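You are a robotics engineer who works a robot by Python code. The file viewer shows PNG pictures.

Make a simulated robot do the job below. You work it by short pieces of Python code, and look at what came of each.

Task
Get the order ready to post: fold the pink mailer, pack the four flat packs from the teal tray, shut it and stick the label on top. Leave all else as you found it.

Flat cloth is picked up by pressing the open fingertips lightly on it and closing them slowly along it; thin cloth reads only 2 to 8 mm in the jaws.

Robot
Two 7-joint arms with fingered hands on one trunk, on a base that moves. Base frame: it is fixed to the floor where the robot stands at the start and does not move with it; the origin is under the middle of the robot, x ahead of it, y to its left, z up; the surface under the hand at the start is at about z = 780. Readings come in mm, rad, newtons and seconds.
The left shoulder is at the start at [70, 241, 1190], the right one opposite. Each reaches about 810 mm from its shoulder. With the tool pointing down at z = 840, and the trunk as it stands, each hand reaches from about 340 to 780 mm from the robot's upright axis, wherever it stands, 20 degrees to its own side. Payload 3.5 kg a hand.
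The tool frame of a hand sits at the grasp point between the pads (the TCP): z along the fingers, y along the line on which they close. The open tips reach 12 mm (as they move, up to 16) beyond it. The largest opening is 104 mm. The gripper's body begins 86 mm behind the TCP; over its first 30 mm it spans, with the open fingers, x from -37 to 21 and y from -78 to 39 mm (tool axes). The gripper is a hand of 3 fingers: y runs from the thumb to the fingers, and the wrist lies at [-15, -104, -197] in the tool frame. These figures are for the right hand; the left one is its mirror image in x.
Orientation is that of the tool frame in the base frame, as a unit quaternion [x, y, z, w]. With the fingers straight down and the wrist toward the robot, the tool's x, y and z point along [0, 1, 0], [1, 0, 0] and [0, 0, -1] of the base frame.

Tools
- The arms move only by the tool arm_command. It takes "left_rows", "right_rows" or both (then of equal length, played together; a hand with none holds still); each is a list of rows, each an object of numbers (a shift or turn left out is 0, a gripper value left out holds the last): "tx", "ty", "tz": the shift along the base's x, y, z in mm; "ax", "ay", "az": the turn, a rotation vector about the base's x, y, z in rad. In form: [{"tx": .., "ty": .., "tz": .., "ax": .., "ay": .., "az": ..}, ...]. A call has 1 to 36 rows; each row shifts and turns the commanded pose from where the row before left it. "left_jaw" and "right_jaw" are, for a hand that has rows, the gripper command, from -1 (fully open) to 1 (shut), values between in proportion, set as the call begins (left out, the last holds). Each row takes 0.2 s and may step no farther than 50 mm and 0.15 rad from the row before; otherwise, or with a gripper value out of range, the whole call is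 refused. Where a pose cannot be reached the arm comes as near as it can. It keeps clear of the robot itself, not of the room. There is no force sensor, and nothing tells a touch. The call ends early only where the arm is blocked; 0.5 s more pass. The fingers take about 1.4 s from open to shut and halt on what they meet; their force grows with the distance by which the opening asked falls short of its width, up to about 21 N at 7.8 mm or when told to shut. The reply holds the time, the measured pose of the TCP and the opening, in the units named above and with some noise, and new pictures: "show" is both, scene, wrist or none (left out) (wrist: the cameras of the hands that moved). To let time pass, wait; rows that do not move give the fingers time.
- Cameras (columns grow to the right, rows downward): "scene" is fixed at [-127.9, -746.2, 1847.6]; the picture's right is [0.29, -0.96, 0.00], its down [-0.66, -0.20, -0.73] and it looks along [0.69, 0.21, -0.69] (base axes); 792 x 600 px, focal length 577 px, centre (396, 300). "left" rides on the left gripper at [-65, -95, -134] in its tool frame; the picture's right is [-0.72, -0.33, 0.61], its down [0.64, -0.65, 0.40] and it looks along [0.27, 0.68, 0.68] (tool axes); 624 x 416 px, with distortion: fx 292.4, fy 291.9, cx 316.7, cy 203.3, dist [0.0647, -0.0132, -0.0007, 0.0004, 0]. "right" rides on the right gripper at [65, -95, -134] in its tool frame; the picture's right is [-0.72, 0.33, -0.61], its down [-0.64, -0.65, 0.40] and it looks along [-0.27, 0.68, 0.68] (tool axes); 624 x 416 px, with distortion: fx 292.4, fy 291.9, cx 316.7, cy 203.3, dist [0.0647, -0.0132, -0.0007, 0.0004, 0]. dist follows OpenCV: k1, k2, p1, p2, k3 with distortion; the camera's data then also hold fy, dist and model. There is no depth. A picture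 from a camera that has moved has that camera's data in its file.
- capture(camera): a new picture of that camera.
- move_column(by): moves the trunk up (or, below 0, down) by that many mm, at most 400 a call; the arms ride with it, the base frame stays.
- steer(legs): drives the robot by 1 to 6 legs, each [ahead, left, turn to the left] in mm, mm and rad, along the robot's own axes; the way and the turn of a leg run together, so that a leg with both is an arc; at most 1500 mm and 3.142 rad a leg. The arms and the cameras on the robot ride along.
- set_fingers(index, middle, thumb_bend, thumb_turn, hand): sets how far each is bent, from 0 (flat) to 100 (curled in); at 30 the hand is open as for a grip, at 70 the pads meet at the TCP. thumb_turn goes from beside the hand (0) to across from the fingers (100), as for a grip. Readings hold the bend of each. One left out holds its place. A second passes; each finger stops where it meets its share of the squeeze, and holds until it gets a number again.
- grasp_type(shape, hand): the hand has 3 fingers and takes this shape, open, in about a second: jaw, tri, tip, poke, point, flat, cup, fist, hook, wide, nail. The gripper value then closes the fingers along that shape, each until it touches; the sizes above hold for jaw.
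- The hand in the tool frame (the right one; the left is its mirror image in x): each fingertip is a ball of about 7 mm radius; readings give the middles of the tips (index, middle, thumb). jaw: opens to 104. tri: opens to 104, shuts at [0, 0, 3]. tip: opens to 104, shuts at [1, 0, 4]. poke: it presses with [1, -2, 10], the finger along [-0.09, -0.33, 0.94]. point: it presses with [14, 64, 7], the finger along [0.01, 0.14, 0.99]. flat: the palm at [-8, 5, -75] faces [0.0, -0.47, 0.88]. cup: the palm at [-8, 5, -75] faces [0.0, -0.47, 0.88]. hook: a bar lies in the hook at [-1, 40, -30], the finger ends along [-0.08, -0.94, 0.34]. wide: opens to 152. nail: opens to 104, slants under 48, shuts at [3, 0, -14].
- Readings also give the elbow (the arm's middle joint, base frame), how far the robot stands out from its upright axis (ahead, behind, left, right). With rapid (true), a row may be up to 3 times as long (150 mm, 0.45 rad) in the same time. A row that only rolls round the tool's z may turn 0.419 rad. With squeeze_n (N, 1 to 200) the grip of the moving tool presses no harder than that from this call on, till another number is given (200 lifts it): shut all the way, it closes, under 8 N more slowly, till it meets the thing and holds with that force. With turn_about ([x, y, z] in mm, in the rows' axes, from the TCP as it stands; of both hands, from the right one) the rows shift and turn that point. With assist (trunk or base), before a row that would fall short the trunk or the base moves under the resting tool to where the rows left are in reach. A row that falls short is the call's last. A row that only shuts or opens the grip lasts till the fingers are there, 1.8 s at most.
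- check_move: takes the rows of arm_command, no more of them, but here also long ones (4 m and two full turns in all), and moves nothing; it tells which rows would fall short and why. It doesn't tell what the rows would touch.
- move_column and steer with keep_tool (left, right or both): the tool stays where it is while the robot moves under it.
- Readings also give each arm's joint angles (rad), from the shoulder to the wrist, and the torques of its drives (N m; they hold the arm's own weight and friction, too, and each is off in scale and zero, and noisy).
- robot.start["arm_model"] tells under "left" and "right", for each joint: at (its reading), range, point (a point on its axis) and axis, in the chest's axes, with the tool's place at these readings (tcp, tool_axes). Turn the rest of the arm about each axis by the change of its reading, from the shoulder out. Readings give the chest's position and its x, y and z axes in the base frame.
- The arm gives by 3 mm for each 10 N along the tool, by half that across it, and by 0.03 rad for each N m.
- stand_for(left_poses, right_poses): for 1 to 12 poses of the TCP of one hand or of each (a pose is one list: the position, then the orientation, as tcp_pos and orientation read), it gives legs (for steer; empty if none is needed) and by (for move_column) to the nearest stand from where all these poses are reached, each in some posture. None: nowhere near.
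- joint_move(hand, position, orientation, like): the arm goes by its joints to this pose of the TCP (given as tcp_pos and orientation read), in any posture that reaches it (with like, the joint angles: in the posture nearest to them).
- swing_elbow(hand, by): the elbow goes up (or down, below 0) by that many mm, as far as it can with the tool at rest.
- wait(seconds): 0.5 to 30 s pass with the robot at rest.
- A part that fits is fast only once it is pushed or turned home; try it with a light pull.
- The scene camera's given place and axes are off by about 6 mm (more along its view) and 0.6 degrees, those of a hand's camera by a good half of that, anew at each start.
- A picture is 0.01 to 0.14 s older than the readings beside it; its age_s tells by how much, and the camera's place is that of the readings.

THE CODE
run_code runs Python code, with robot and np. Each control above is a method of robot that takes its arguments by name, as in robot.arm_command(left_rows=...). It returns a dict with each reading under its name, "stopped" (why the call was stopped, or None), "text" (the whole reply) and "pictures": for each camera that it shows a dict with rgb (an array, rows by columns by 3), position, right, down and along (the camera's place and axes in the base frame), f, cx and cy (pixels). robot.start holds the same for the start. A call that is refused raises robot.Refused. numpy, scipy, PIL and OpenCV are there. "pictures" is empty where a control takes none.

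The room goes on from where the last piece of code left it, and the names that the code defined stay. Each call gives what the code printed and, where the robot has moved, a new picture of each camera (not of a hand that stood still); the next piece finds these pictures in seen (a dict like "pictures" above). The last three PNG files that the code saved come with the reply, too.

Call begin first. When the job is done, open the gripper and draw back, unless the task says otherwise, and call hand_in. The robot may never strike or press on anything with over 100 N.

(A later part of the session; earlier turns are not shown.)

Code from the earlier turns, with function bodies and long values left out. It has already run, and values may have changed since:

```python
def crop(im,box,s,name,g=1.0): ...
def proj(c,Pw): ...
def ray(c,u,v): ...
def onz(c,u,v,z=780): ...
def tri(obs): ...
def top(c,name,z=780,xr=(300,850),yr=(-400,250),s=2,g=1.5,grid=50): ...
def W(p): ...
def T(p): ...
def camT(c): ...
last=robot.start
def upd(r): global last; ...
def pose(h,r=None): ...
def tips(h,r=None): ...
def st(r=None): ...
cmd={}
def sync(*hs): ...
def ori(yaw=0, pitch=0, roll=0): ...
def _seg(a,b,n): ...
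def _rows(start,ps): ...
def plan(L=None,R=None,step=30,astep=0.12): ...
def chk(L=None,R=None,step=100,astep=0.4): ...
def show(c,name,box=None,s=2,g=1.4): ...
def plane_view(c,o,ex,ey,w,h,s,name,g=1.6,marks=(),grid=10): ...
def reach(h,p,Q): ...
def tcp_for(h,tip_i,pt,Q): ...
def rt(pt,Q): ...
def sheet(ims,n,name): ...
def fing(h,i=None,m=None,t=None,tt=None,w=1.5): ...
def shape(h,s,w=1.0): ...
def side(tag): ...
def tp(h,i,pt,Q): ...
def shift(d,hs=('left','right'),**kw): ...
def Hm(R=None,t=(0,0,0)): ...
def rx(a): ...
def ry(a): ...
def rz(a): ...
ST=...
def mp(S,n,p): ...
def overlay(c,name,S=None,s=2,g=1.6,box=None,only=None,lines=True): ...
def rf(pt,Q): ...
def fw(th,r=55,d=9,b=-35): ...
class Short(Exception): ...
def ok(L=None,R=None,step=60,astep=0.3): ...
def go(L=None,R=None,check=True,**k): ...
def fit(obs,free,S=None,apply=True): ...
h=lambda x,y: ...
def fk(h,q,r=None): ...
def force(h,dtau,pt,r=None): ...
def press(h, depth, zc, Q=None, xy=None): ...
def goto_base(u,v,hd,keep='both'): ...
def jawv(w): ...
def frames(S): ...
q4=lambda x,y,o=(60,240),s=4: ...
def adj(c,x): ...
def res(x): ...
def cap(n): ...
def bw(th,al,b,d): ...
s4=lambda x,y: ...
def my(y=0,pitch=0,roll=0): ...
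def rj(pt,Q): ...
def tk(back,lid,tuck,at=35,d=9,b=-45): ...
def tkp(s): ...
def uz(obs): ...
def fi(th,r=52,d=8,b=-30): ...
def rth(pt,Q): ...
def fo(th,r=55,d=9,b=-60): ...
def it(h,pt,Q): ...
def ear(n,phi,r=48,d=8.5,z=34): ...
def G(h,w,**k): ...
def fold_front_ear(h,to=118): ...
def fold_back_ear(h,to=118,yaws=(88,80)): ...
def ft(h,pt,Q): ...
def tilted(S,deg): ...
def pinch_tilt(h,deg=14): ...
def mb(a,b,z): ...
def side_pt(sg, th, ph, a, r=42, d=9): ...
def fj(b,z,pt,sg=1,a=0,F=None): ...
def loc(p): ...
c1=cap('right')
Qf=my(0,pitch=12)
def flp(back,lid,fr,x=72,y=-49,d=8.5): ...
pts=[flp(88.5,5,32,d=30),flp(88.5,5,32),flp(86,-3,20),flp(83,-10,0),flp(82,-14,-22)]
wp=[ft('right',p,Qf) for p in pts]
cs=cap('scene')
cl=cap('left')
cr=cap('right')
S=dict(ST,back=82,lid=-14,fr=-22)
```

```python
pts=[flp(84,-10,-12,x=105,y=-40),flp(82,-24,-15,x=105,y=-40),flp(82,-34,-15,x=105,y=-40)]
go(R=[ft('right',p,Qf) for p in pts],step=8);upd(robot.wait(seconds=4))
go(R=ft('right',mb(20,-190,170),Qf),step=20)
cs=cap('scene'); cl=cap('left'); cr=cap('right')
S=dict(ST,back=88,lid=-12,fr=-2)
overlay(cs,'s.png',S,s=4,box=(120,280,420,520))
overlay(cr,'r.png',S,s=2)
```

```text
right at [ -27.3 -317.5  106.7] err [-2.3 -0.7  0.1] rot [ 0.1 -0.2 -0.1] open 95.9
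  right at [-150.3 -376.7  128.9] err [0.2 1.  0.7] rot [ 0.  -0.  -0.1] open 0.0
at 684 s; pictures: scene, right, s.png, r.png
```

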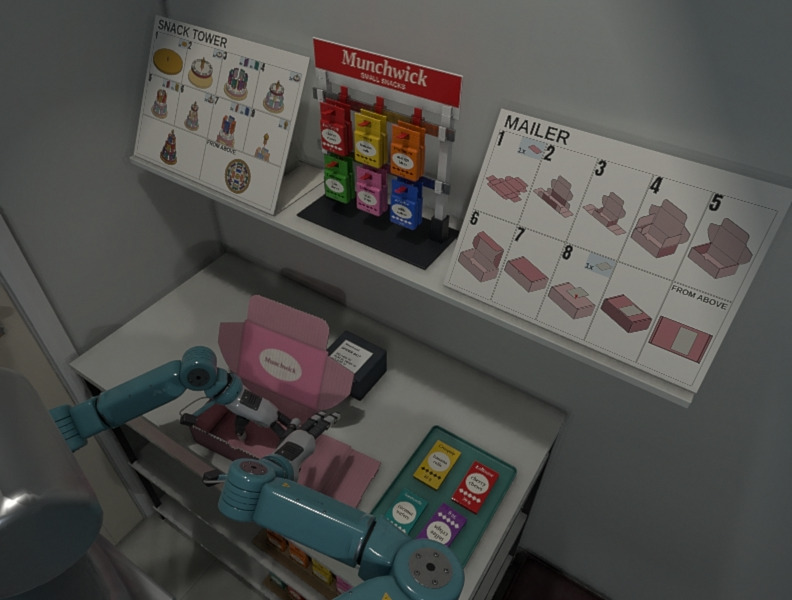

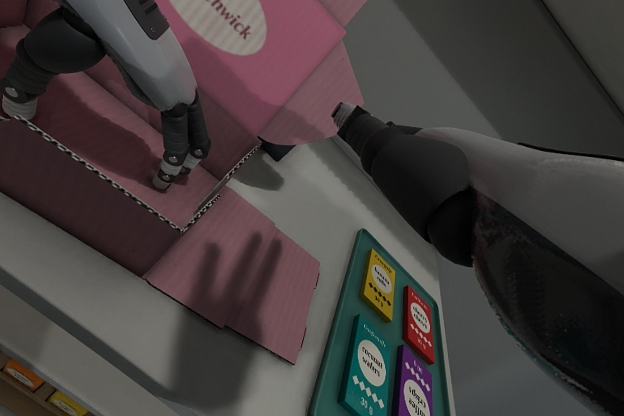

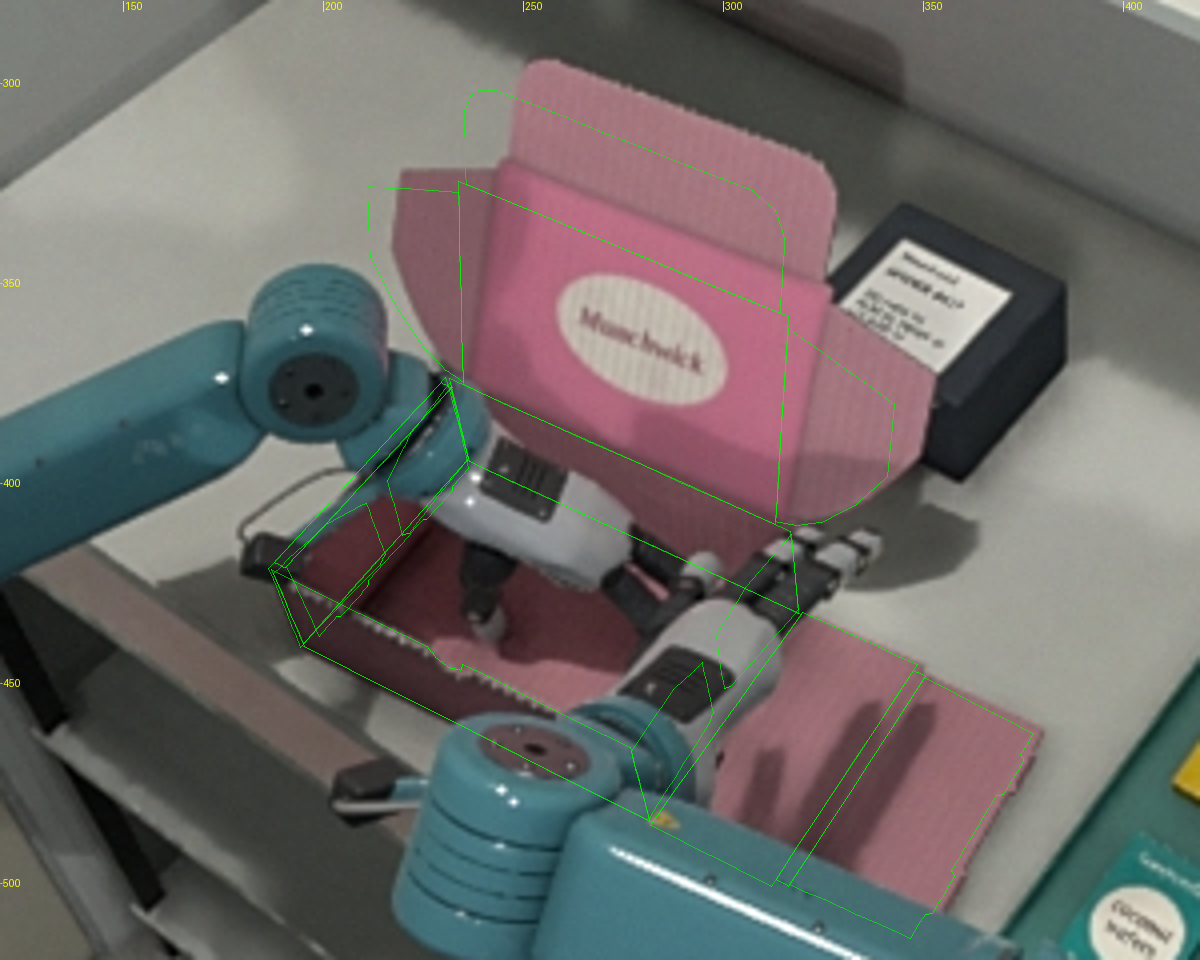

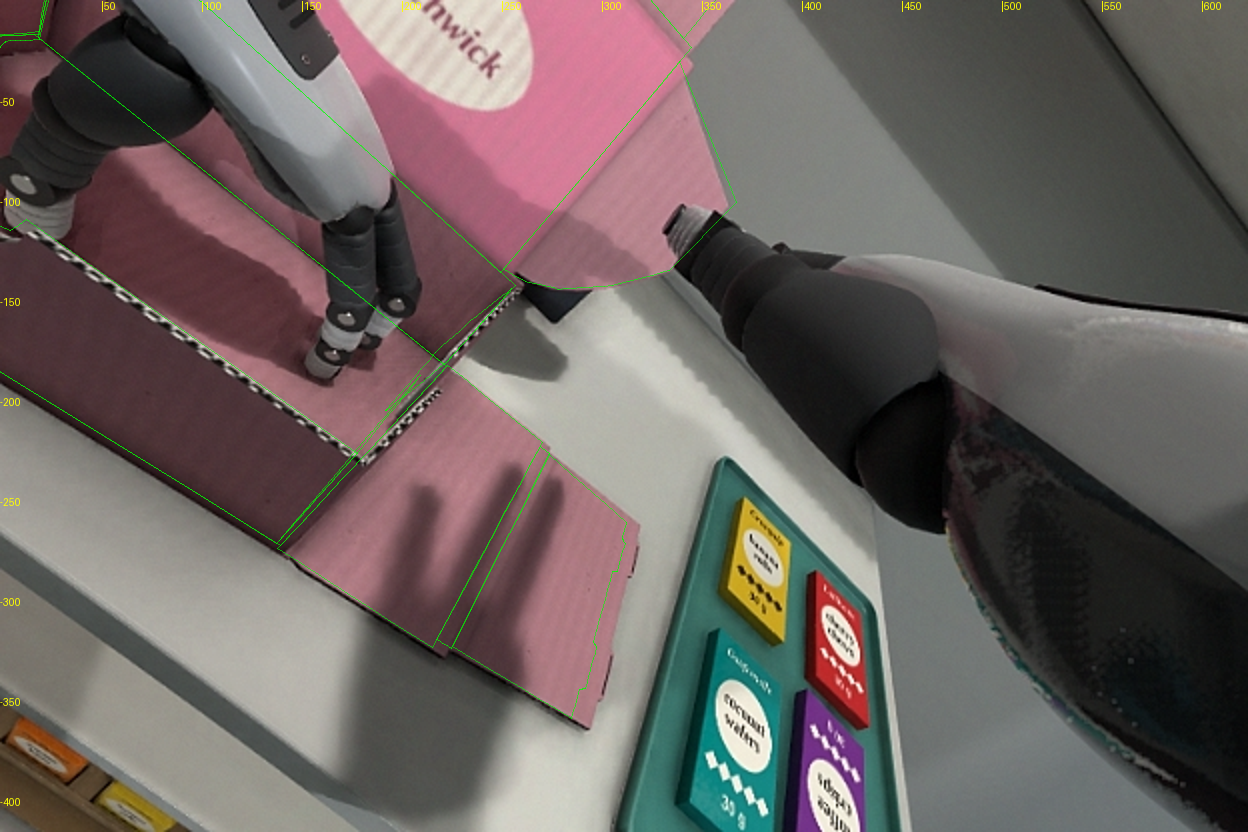

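```python
ST.update(back=87,lid=-20,fr=-2)
go(L=(cmd['left'][0]+[0,0,112],None),step=20);sync('left')
Qr=my(80,pitch=8)
w0=ft('right',mb(10,-300,120),Qr)
print(reach('right',*w0),reach('right',*ft('right',mb(10,-290,32),Qr)))
go(R=[ft('right',mb(0,-240,170),my(35,pitch=10)),w0],step=25)
go(L=(mb(12,109,115),my(-90)),lj=jawv(45),step=25)
go(L=(mb(12,109,38),my(-90)),step=15)
go(L=(mb(12,109,38),my(-90)),lj=1);upd(robot.wait(seconds=1.0));print(last['left_opening'])
def rolled(S,deg):
    Hb=mp(S,'base',(0,114.5,-1.5));S2=dict(S,roll=-deg);d=Hb-mp(S2,'base',(0,114.5,-1.5))
    return dict(S2,u=S['u']+d[0],v=S['v']+d[1],z=S['z']+d[2])
gr=lambda t:(mp(rolled(ST,t),'base',(12,109,36.5-min(t,1.5))),my(-90,pitch=t))
print(mp(rolled(ST,10),'ir',(0,-67)))
go(L=[gr(5),gr(10)],step=5,astep=0.03)
st()
cs=cap('scene'); cl=cap('left'); cr=cap('right')
S=rolled(ST,10)
overlay(cs,'s.png',S,s=4,box=(120,280,420,520))
overlay(cr,'r.png',S,s=2)
```

```text
left at [ -94.1 -210.2  116.8] err [-0.5  1.  -0.8] rot [ 0.3 -0.1  0.2] open 84.6
(504, array([ -60.3, -720.1,  265.8])) (525, array([ -61.3, -710.1,  177.8]))
  right at [ -67.  -587.2   83.5] err [-0.6  1.8 -1.7] rot [0.2 0.2 0.1] open 0.0
  left at [-91.  -79.7 116.1] err [-0.5  1.4  1.1] rot [-0.2  0.2 -0.2] open 43.9
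  left at [-90.  -79.1  37.3] err [ 0.5  2.  -0.7] rot [-0.   0.2 -0.2] open 44.3
  left at [-90.  -79.   37.3] err [ 0.4  2.1 -0.7] rot [-0.   0.2 -0.2] open 5.0
3.5
[ -63.9 -442.9   66.4]
  left at [-93.  -74.9  36.1] err [-1.9 -0.1 -0.8] rot [ 0.4  0.4 -0.2] open 3.9
t 697.7 stopped None robot [-613.4 -329. ] -15.6 chest [-550.7 -330.4  371.1]
left [-93.  -74.9  36.1] y [0.1, -0.98, 0.17] z [0.01, -0.17, -0.99] jaw open 3.9 elb [-367.9   94.4  187.7] q [0.81, 0.67, -0.43, 1.33, 1.57, -1.49, -1.25]
   tips [[-97.5, -83.1, 34.4], [-80.6, -80.4, 33.4], [-94.6, -63.2, 31.8]] bend [70.0, 70.0, 65.0, 100.0]
right [ -66.7 -587.6   83.2] y [0.07, 0.99, 0.14] z [0.01, 0.14, -0.99] flat open 0.0 elb [-327.2 -787.5  313.7] q [1.48, 0.9, -1.48, 1.24, 2.23, -1.16, -1.39]
   tips [[-71.9, -495.5, 121.5], [-48.5, -486.6, 117.1], [-103.2, -536.9, 137.8]] bend [0.0, 0.0, 70.0, 0.0]
at 698 s; pictures: scene, right, left, s.png, r.png
```

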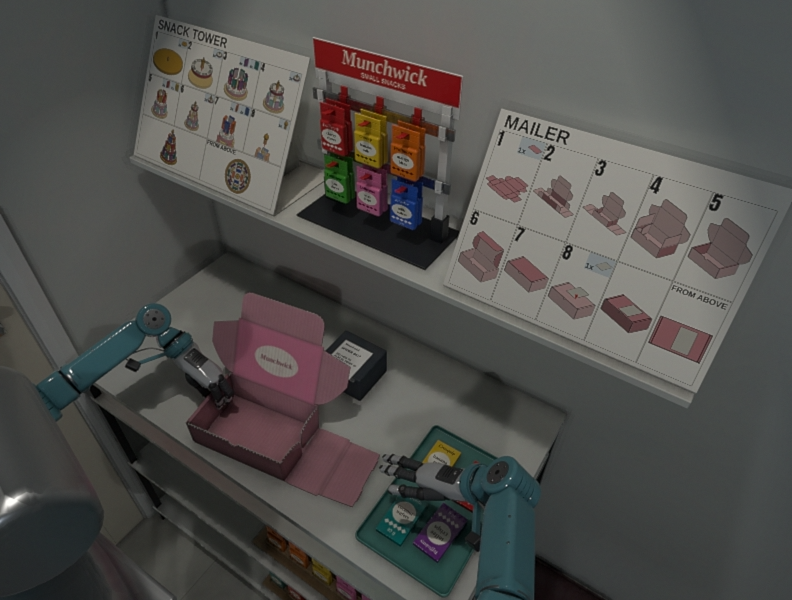

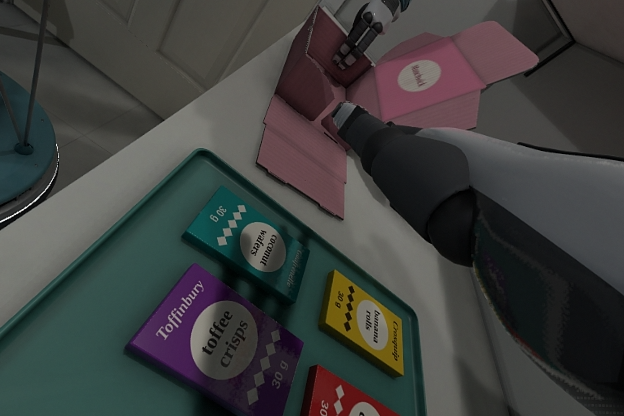

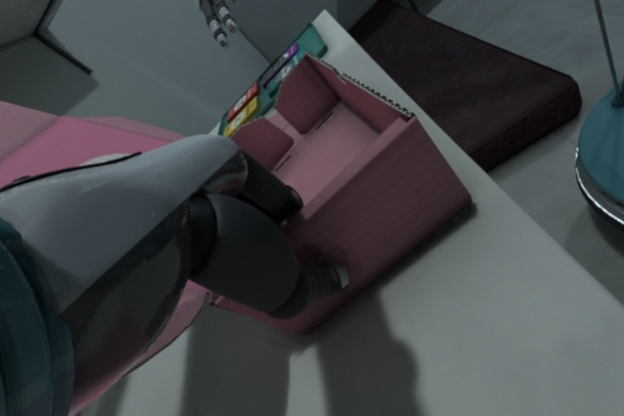

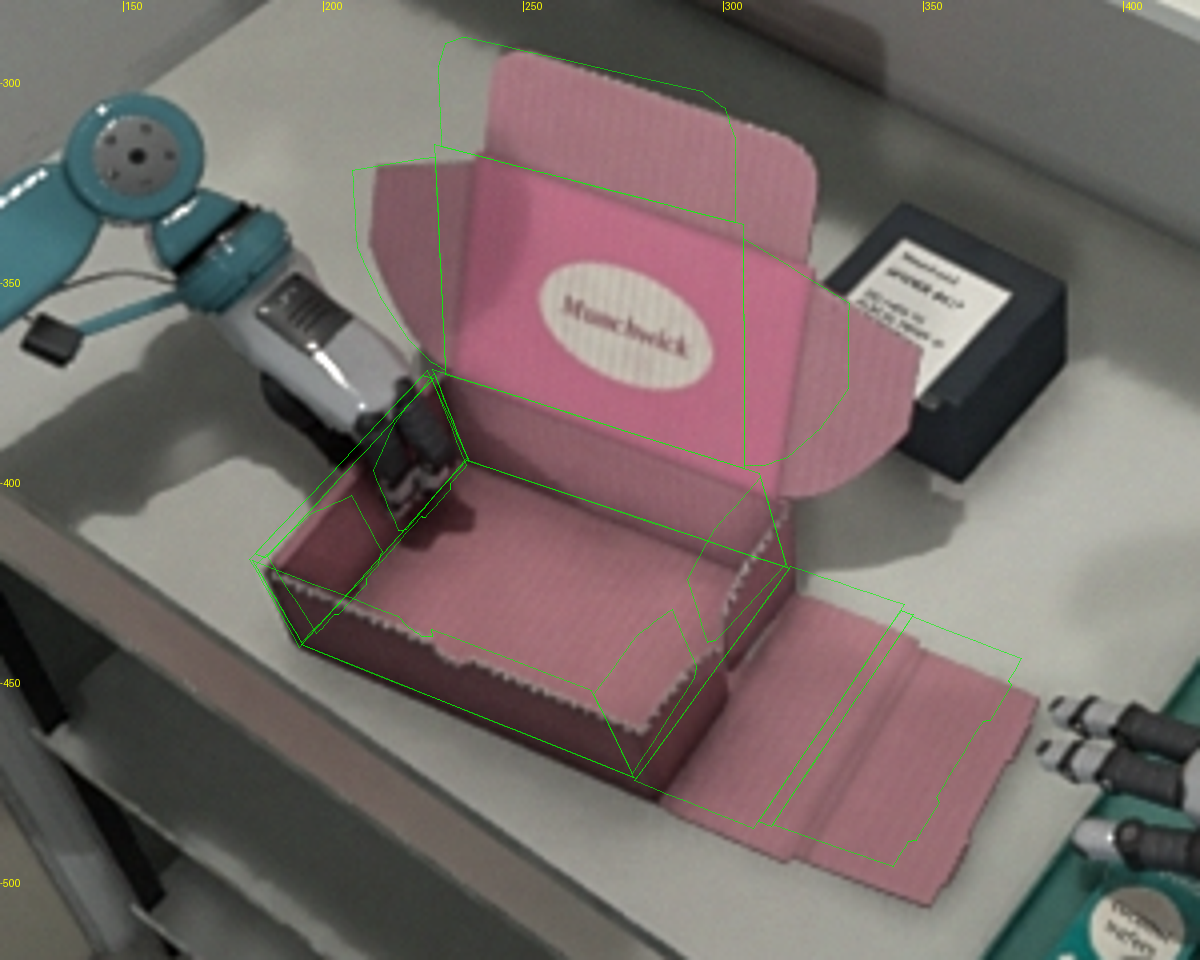

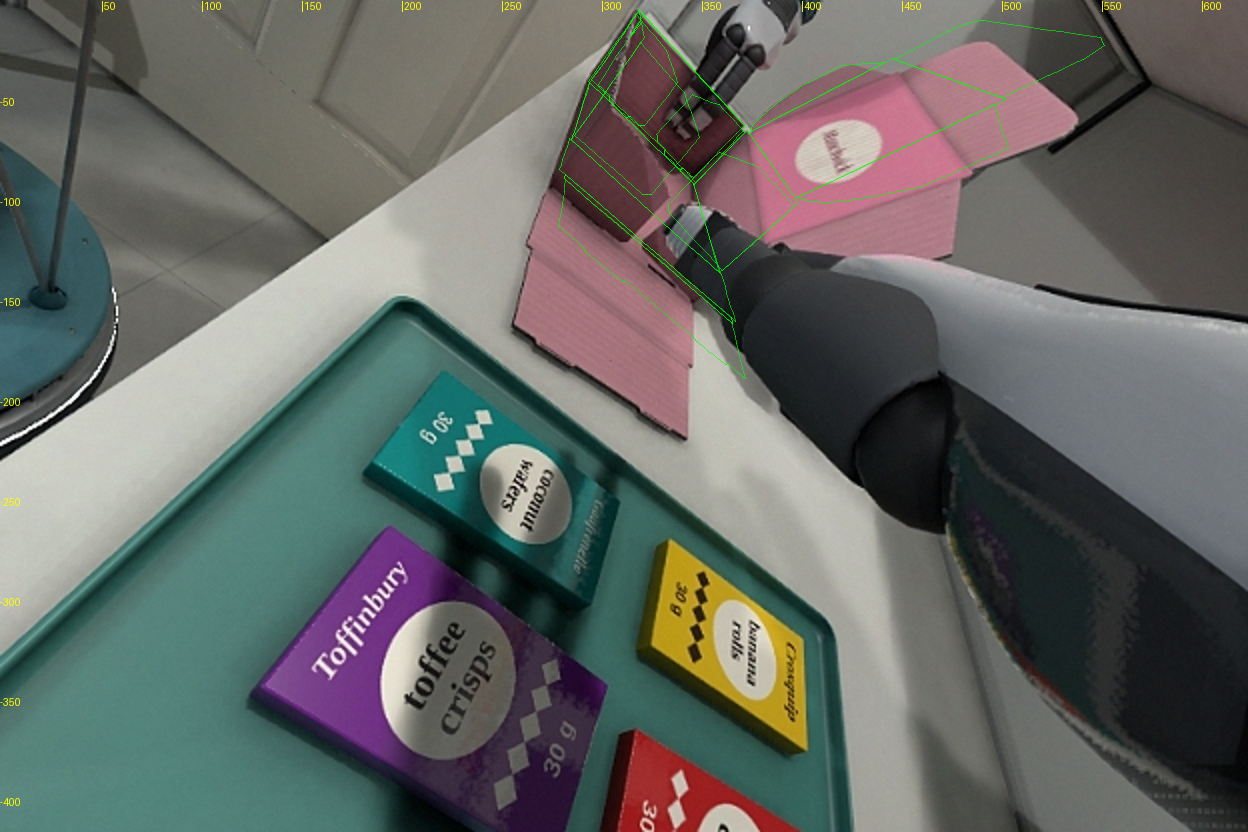

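```python
cp1=cr
go(L=(mb(12,109,38),my(-90)),step=5,astep=0.05)
go(L=(mb(14,109+45,38),my(-90)),step=6)
go(L=cmd['left'],lj=jawv(45));upd(robot.wait(seconds=1.2))
go(L=(cmd['left'][0]+[0,0,85],None),step=20)
ST['v']+=45;ST['u']-=3
go(L=(mb(-72,20,125),my(0,pitch=-2)),step=25)
cs=cap('scene'); cl=cap('left'); cr=cap('right')
overlay(cs,'s.png',ST,s=4,box=(120,260,420,500))
overlay(cl,'l.png',ST,s=2)
overlay(cr,'r.png',ST,s=2)
```

```text
left at [-91.6 -82.6  38.2] err [-1.2 -1.4  0.2] rot [-0.1 -0.  -0.2] open 3.9
  left at [-94.5 -37.7  38.3] err [-1.3 -1.5  0.3] rot [ 0.2  0.3 -0.2] open 3.7
  left at [-94.4 -37.9  38.6] err [-1.1 -1.7  0.6] rot [ 0.3  0.3 -0.2] open 44.7
  left at [-93.7 -37.2 124.2] err [-0.5 -1.   1.2] rot [ 0.3  0.2 -0.1] open 44.8
  left at [-169.5 -135.2  124.3] err [-2.  -1.6 -0.7] rot [-0.2 -0.1 -0.1] open 44.8
at 709 s; pictures: scene, left, s.png, l.png, r.png
```

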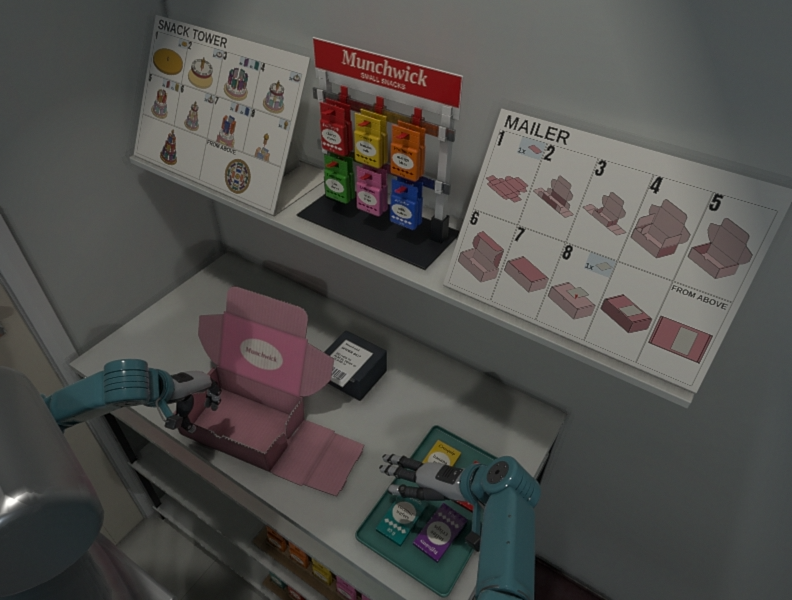

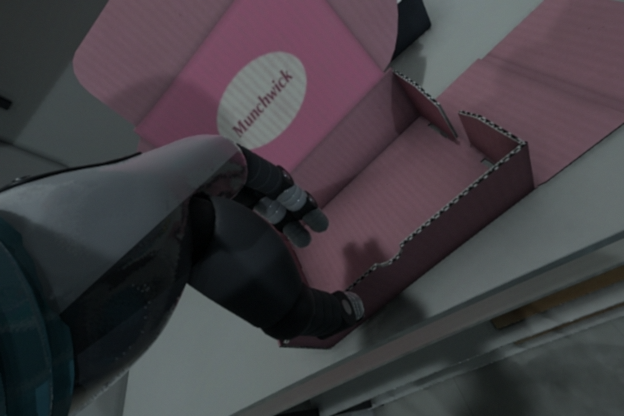

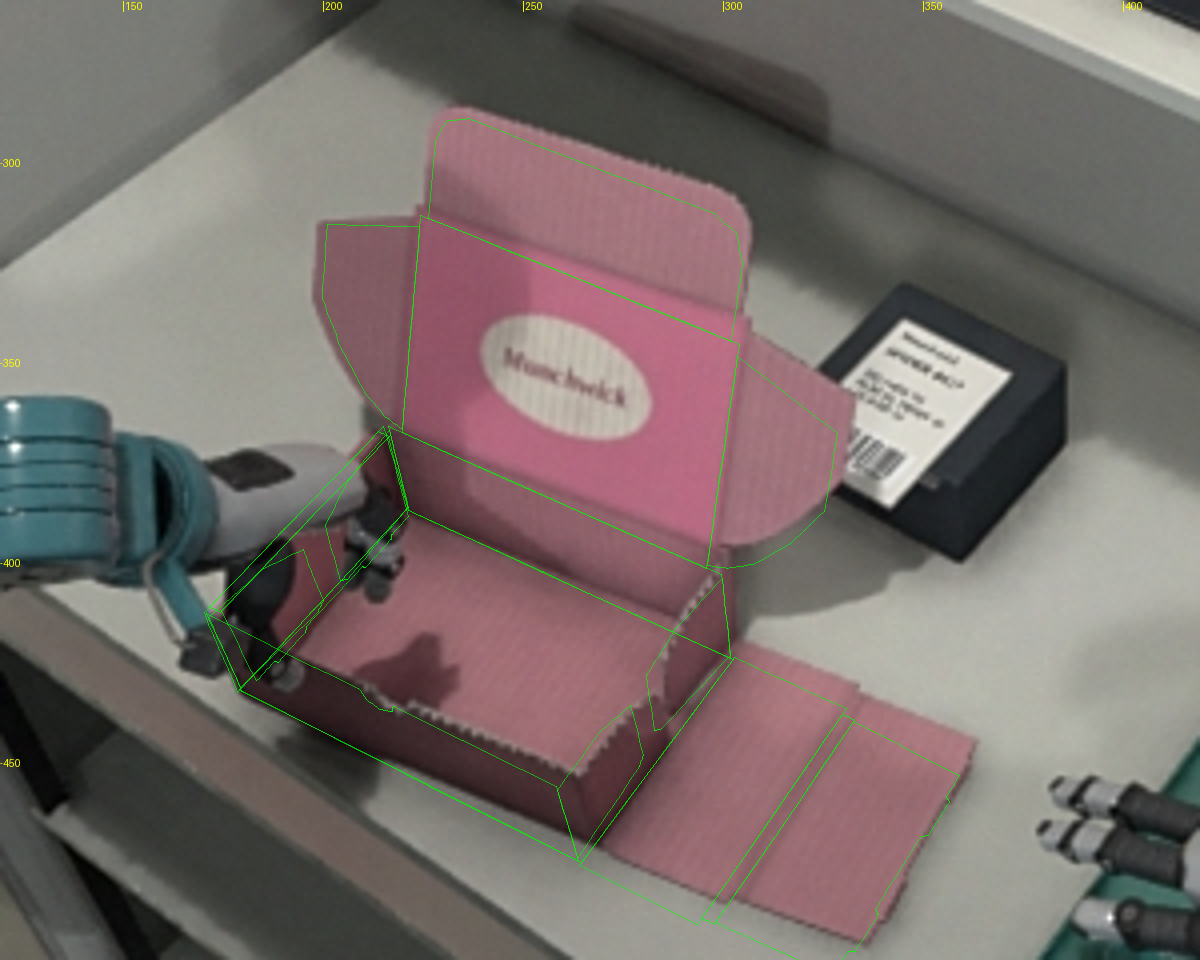

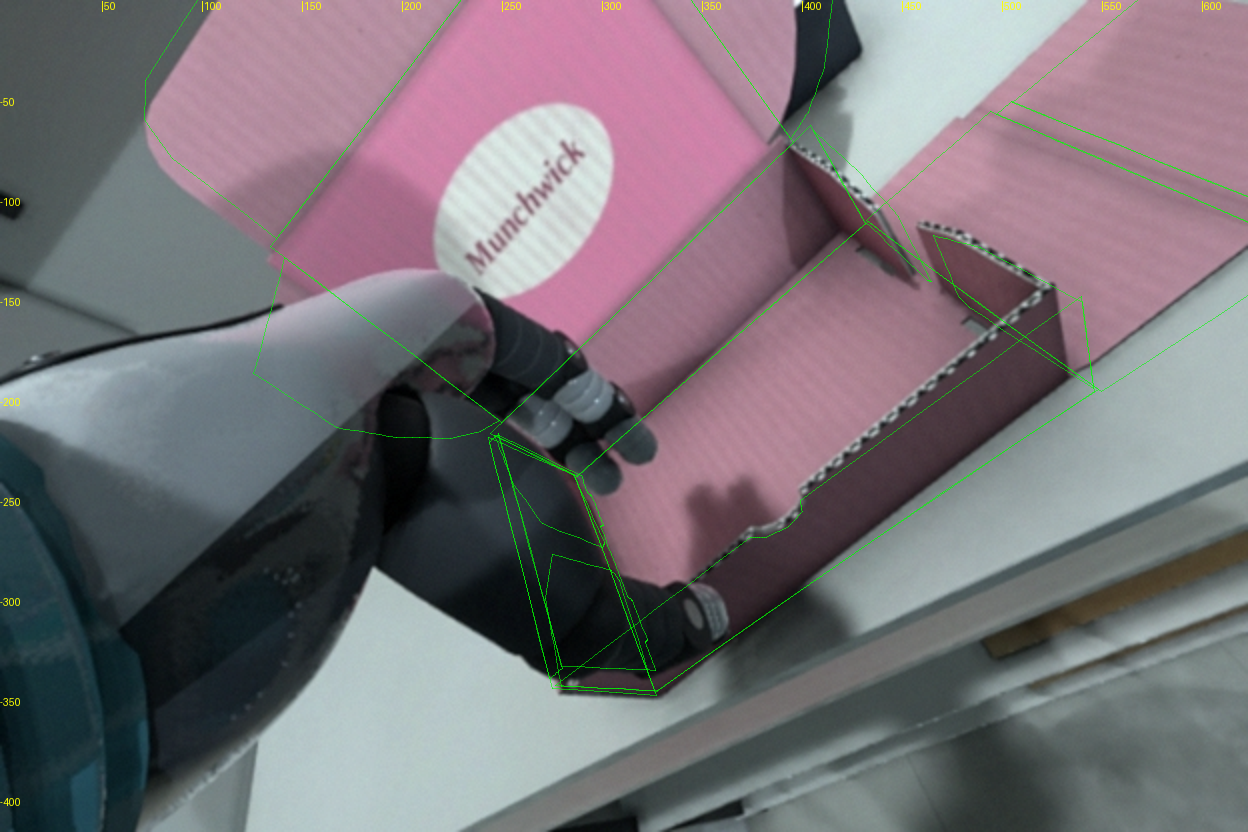

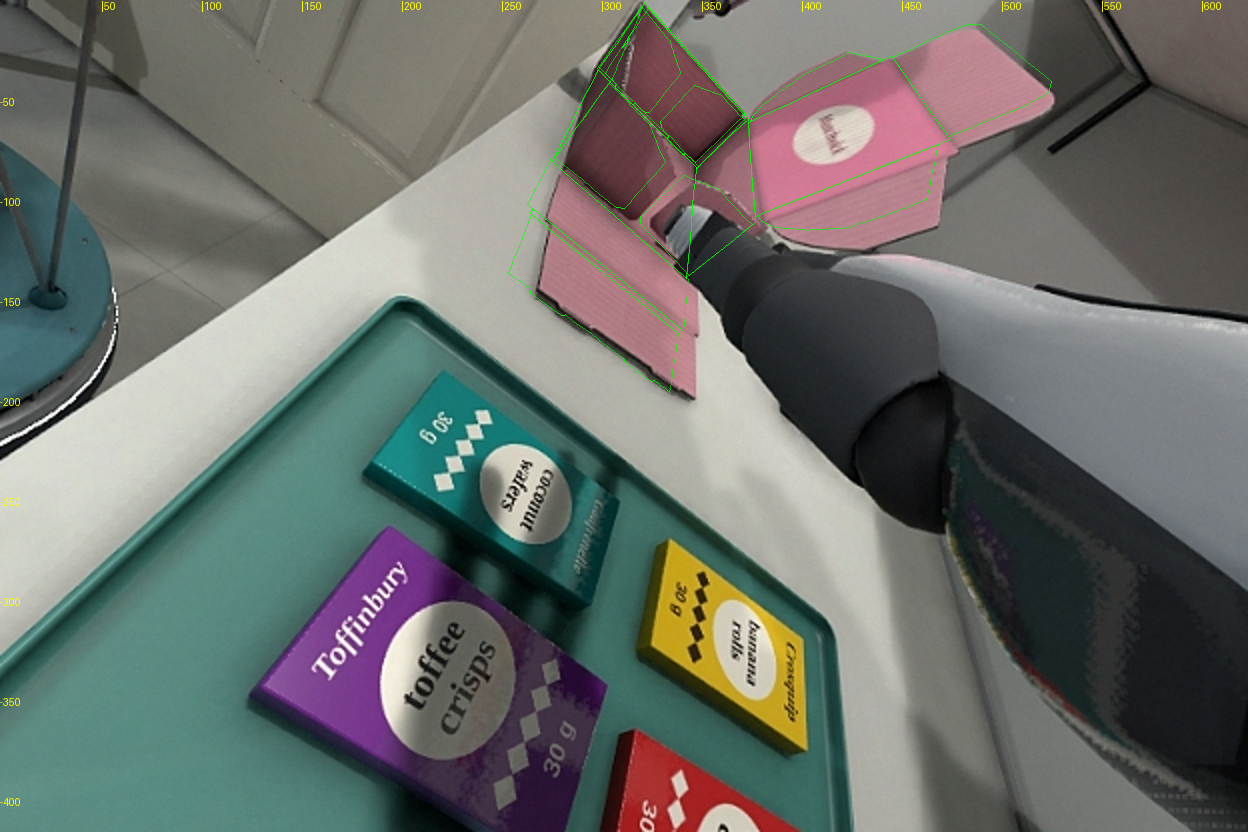

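```python
o=(120,260)
obs=[(cs,'front',(-71.5,-111.5),q4(580,772,o,4)),(cs,'ir',(63,-69),q4(978,740,o,4)),(cs,'ir',(-63,-69),q4(868,942,o,4)),(cs,'sr',(71,-72),q4(858,684,o,4)),(cs,'lid',(135,102),q4(418,206,o,4)),(cs,'lid',(135,-102),q4(750,318,o,4)),(cs,'fl',(107,62),q4(319,222,o,4)),(cs,'fr',(107,-62),q4(857,396,o,4)),
(cl,'front',(-71.5,-111.5),h(1048,286)),(cl,'front',(-71.5,111.5),h(560,688)),(cl,'back',(71,-111.5),h(787,137)),(cl,'sr',(71,-72),h(957,117)),(cl,'front',(-71.5,-11),h(804,490)),(cl,'front',(-71.5,11),h(752,531)),(cl,'base',(-70,113),h(660,697)),(cl,'base',(-70,-113),h(1070,372)),
(cr,'ir',(-63,-69),h(537,291)),(cr,'ir',(63,-69),h(695,397))]
fit(obs,['u','v','yaw','front','back','lid','fl','fr'])
go(L=(mp(ST,'front',(-46,0,0))+[0,0,72],my(0,pitch=-2)),step=20)
g=pinch_tilt('left',17);print(last['left_opening'])
S=tilted(ST,17)
Qr=my(78,pitch=8)
go(R=ft('right',mb(-25,-300,50),Qr),step=20)
cs=cap('scene'); cl=cap('left'); cr=cap('right')
overlay(cs,'s.png',S,s=4,box=(120,260,420,500))
overlay(cr,'r.png',S,s=2)
```

```text
{'u': -89.6, 'v': -141.5, 'yaw': 9.5, 'front': 88.1, 'back': 90.6, 'lid': -32.7, 'fl': 1.6, 'fr': -17.6} res [-2.7 -0.4 -2.4  0.6 -2.7  0.2 -2.4 -0.6  1.   0.1 -0.5 -0.   0.1  0.2 -0.9 -0.4  2.3 -4.2 -0.8  2.4  0.7 -1.4 -1.8 -1.1 -4.7  0.3 -2.2 -0.3 -1.   0.2  1.5
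 -0.5  0.2  2.5 -1.6  2.4]
  left at [-161.3 -155.7  119. ] err [-1.7 -2.4 -0.5] rot [-0.1  0.1 -0.2] open 44.8
  left at [-161.7 -153.8   47.8] err [-2.1 -0.6  0.3] rot [-0.1  0.1 -0.2] open 44.8
  left at [-161.9 -154.2   47.4] err [-2.3 -1.  -0.1] rot [-0.1  0.1 -0.2] open 0.0
  left at [-141.1 -151.    85.7] err [-0.8 -1.  -0.9] rot [-0.1  0.1 -0.1] open 0.0
0.0
  right at [ -79.  -542.6   15.4] err [0.7 0.2 0.2] rot [ 0.1  0.2 -0.2] open 0.0
at 717 s; pictures: scene, right, left, s.png, r.png
```

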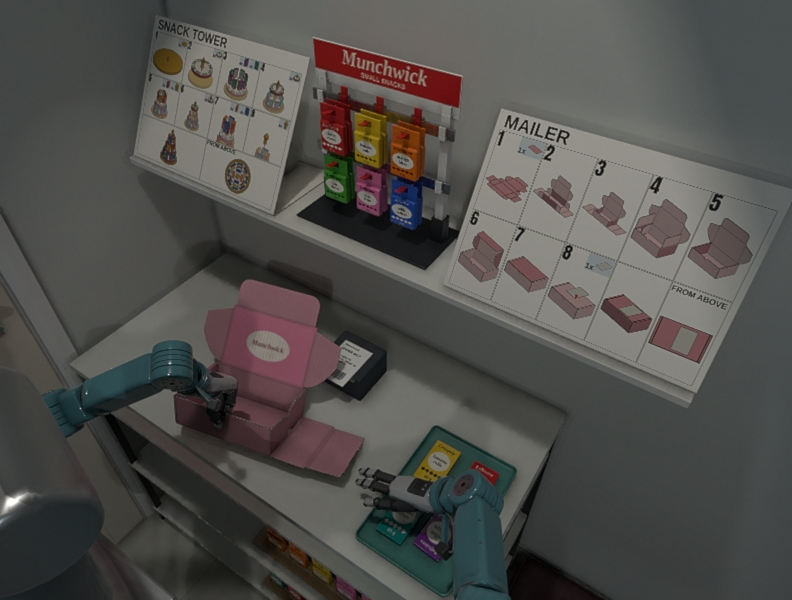

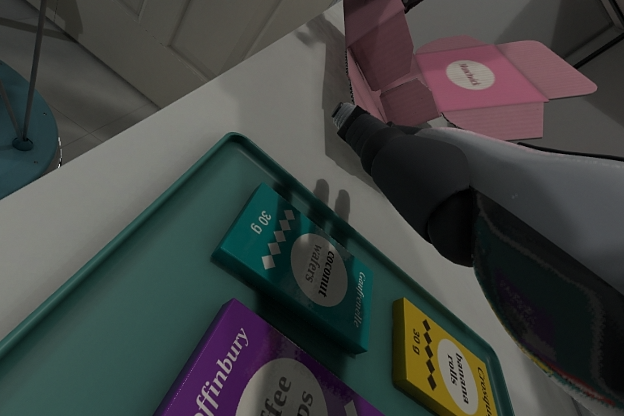

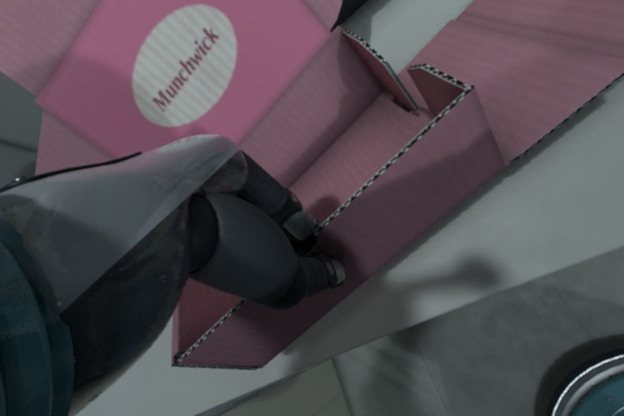

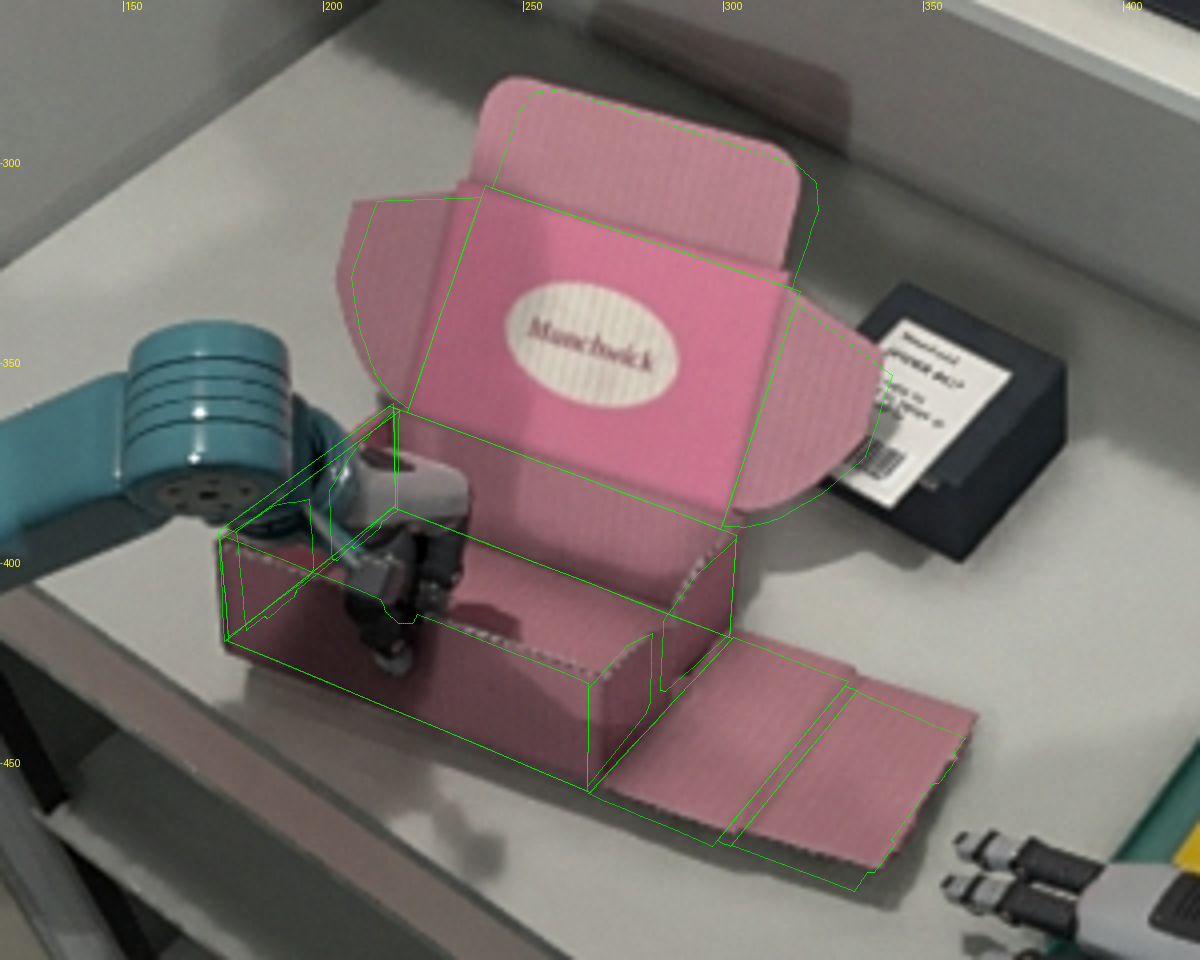

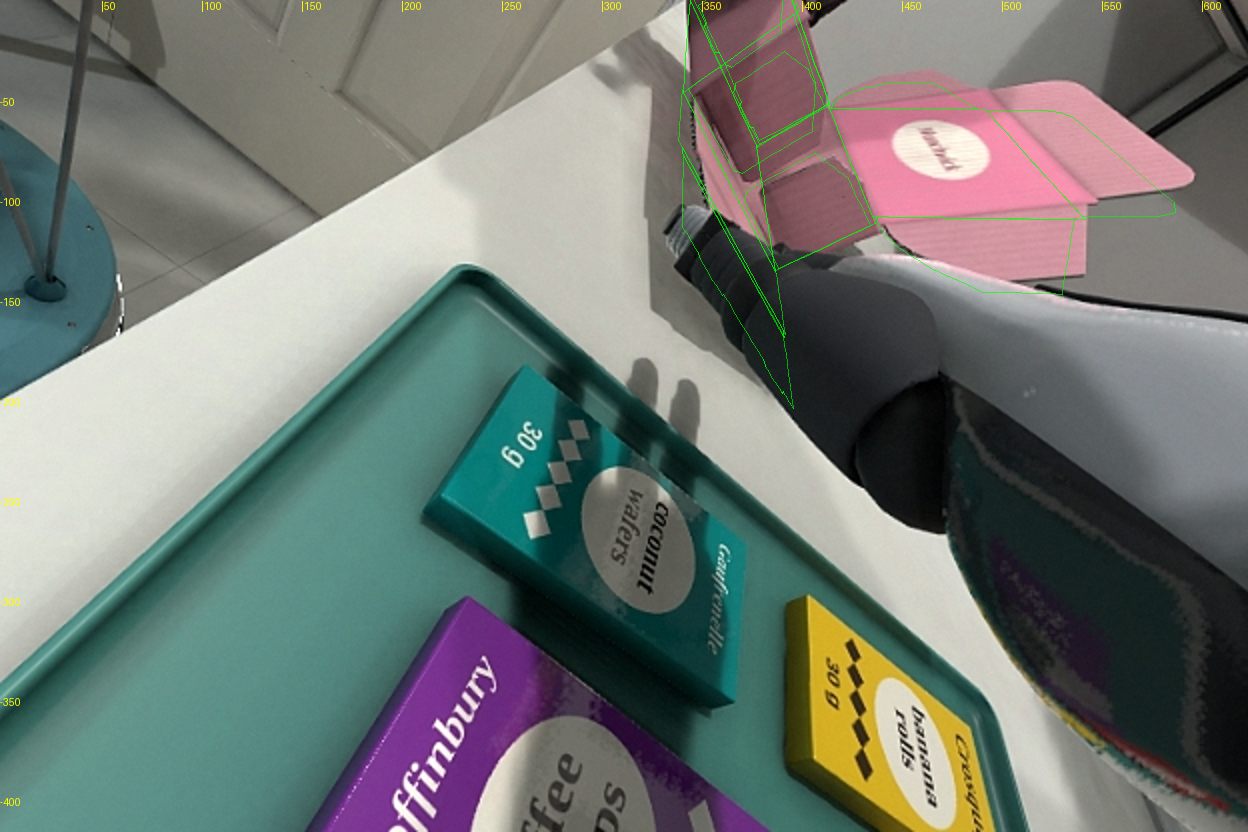

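```python
cp2=cr
obs=[(cs,'front',(-71.5,-111.5),q4(603,674,o,4)),(cs,'ir',(63,-69),q4(979,716,o,4)),(cs,'ir',(-63,-69),q4(880,867,o,4)),(cs,'sr',(71,-72),q4(855,669,o,4)),(cs,'base',(-70,113),q4(222,652,o,4)),(cs,'front',(-71.5,111.5),q4(214,541,o,4)),(cs,'base',(-70,-113),q4(600,787,o,4)),
(cl,'front',(-71.5,-111.5),(473,88)),(cl,'front',(-71.5,111.5),(174,366)),(cl,'back',(71,-111.5),(342,28)),(cl,'base',(-70,113),(263,367)),(cl,'base',(-70,-113),(507,163)),(cl,'sr',(71,-72),(451,19))]
f=fit(obs,['u','v','z','yaw','pitch','roll','sr'],S=S,apply=False);S2=dict(S,**f)
print(mp(S2,'ir',(-63,-69)),mp(S2,'ir',(0,-69)),mp(S2,'ir',(63,-69)),mp(S2,'base',(69.5,113)),mp(S2,'base',(69.5,-113)))
p1=mp(S2,'ir',(-30,-95));p2=mp(S2,'ir',(-30,-45));p1[2]=12;p2[2]=10
print(p1,p2)
Qr=my(80,pitch=10)
go(R=[ft('right',p1,Qr),ft('right',p2,Qr)],step=10)
print(tips('right'))
cs=cap('scene'); cl=cap('left'); cr=cap('right')
overlay(cs,'s.png',S2,s=4,box=(120,280,420,520))
overlay(cr,'r.png',S2,s=2)
```

```text
{'u': -87.8, 'v': -139.4, 'z': 17.9, 'yaw': 12.1, 'pitch': 17.2, 'roll': -0.2, 'sr': 1.8} res [-2.   1.5 -2.1  0.3 -2.2  0.7 -1.8 -0.1  0.2  0.7  0.2  1.7 -0.7  0.8 -0.4 -1.6  1.6 -1.   0.6 -0.6 -1.7  0.7  0.3  0.5 -2.3 -0.3]
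[ -90.2 -407.3   41.9] [ -31.4 -394.7   23.2] [  27.5 -382.     4.6] [-46.7 -15.   -3. ] [   0.9 -235.9   -2.3]
[ -53.7 -426.    12. ] [ -64.7 -377.3   10. ]
  right at [ -76.1 -475.8  -27.5] err [0.  1.9 0.8] rot [-0.2 -0.  -0. ] open 0.0
[[ -87.1 -385.4   13.5]
 [ -64.3 -375.     9.5]
 [-115.8 -429.1   28.3]]
at 720 s; pictures: scene, right, s.png, r.png
```

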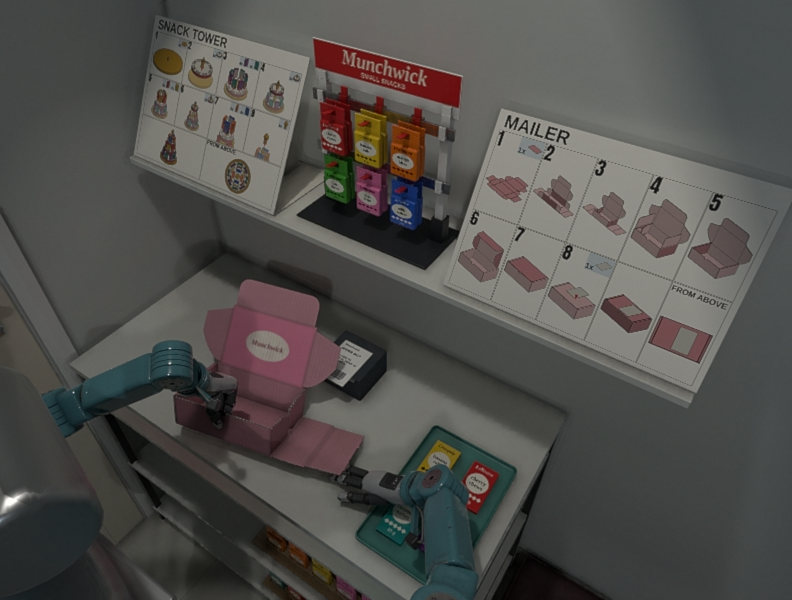

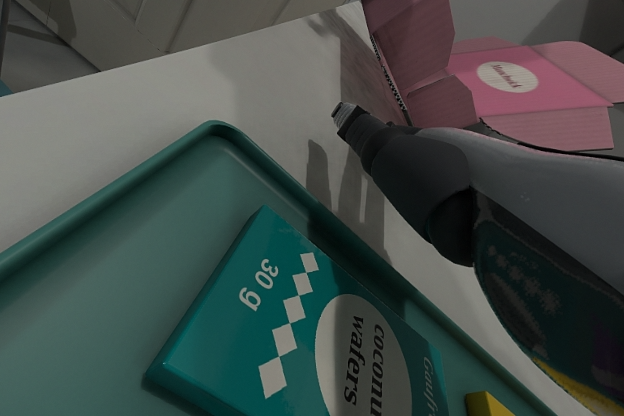

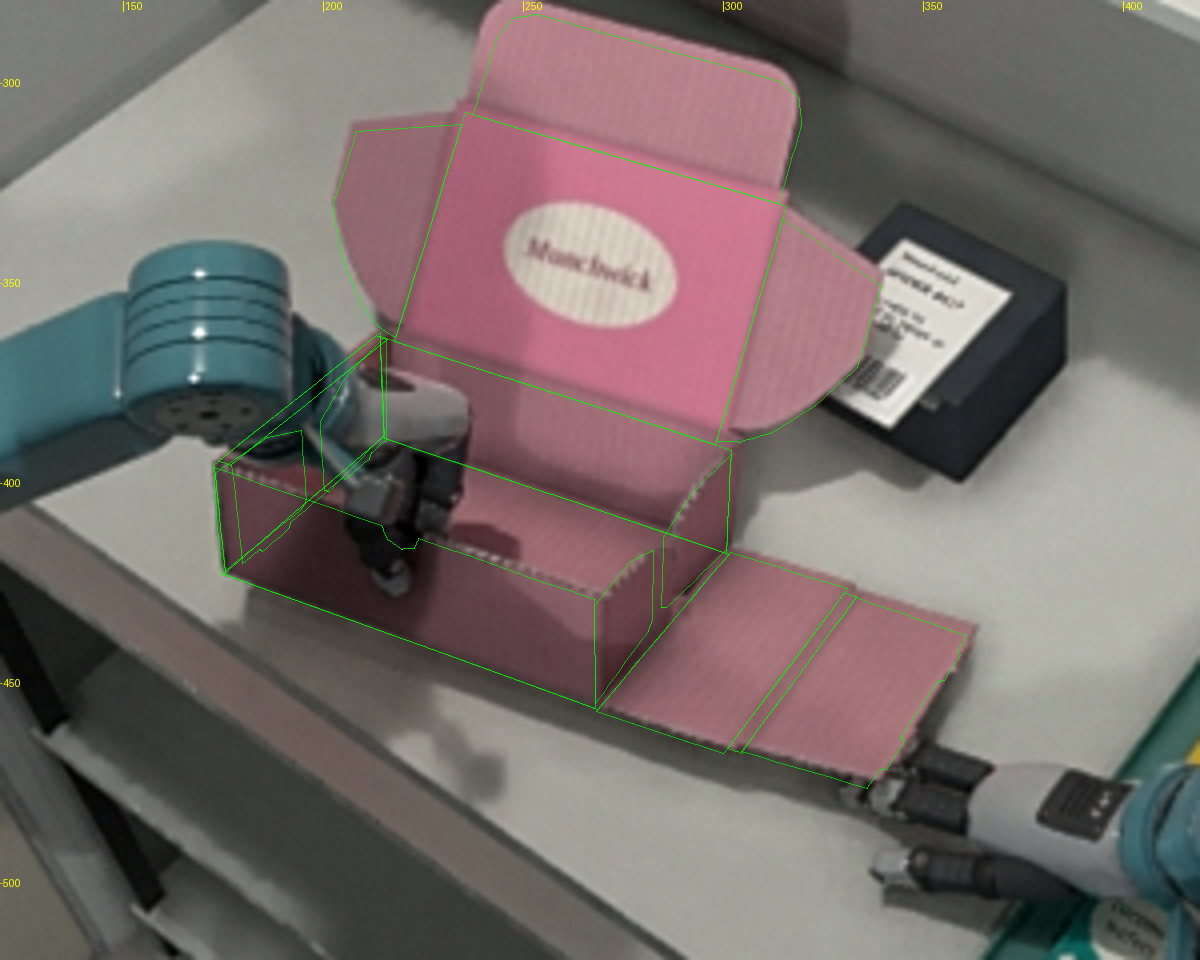

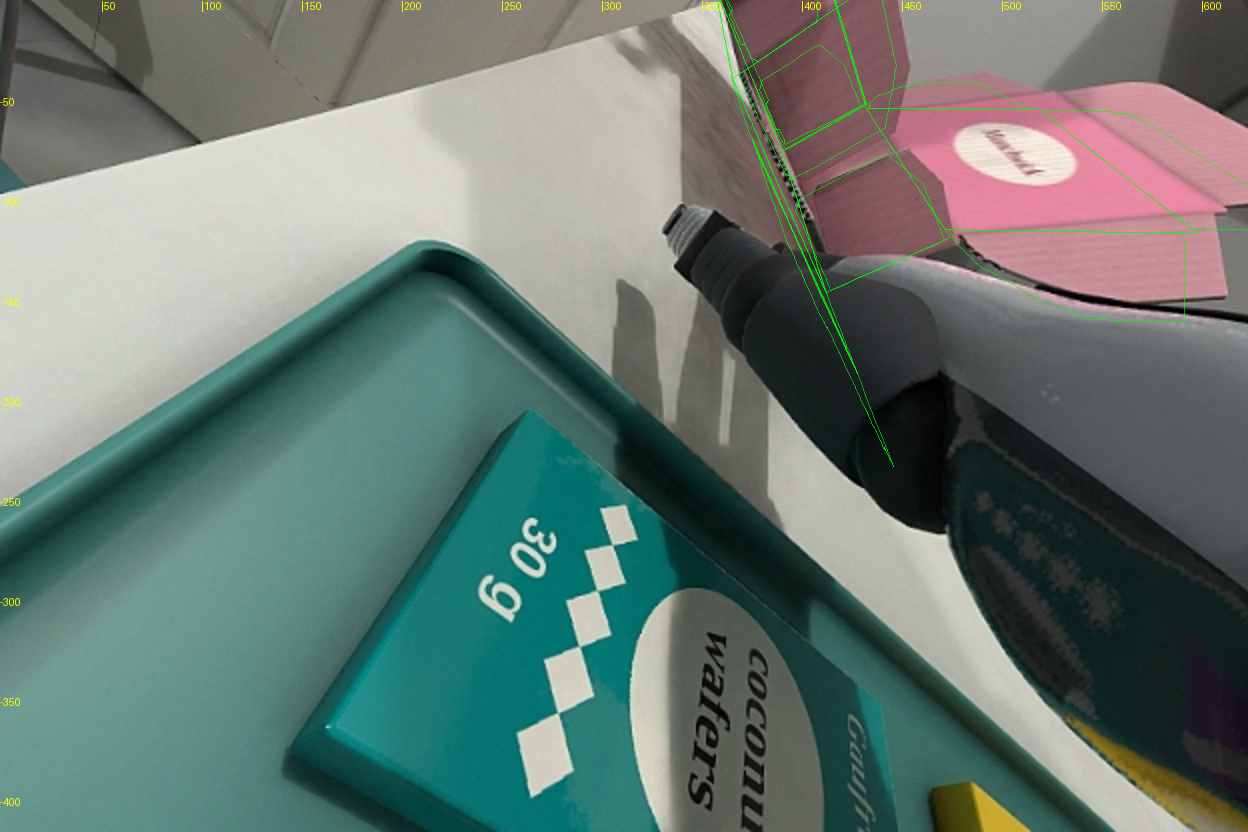

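```python
go(L=[g(9),g(3)],step=6)
go(L=g(3),lj=jawv(45));upd(robot.wait(seconds=1.0))
go(L=(cmd['left'][0]+[0,0,70],my(0,pitch=0)),step=20)
ST.update(yaw=10.5,u=-88,v=-140,lid=-28,back=89,fr=-8,fl=0)
go(L=(mb(-3,35,120),my(-65)),lj=jawv(70),step=25);upd(robot.wait(seconds=0.6))
cl0=cap('left');overlay(cl0,'l0.png',ST,s=1.5)
print(T(last['left_elbow']))
cs=cap('scene')
overlay(cs,'s.png',ST,s=4,box=(120,280,420,520))
```

```text
left at [-158.4 -154.2   55.5] err [-1.3 -1.4  0.7] rot [ 0.1  0.  -0.3] open 0.0
  left at [-158.2 -154.1   55.4] err [-1.1 -1.3  0.6] rot [ 0.1  0.2 -0.3] open 44.6
  left at [-159.6 -153.6  123.9] err [-2.5 -0.8 -0.9] rot [-0.1  0.1 -0.2] open 44.6
  left at [ -98.  -107.8  121.2] err [-0.7 -1.7  1.2] rot [ 0.1  0.2 -0.2] open 69.2
[-372.7  133.2  237.3]
at 729 s; pictures: scene, left, l0.png, s.png
```

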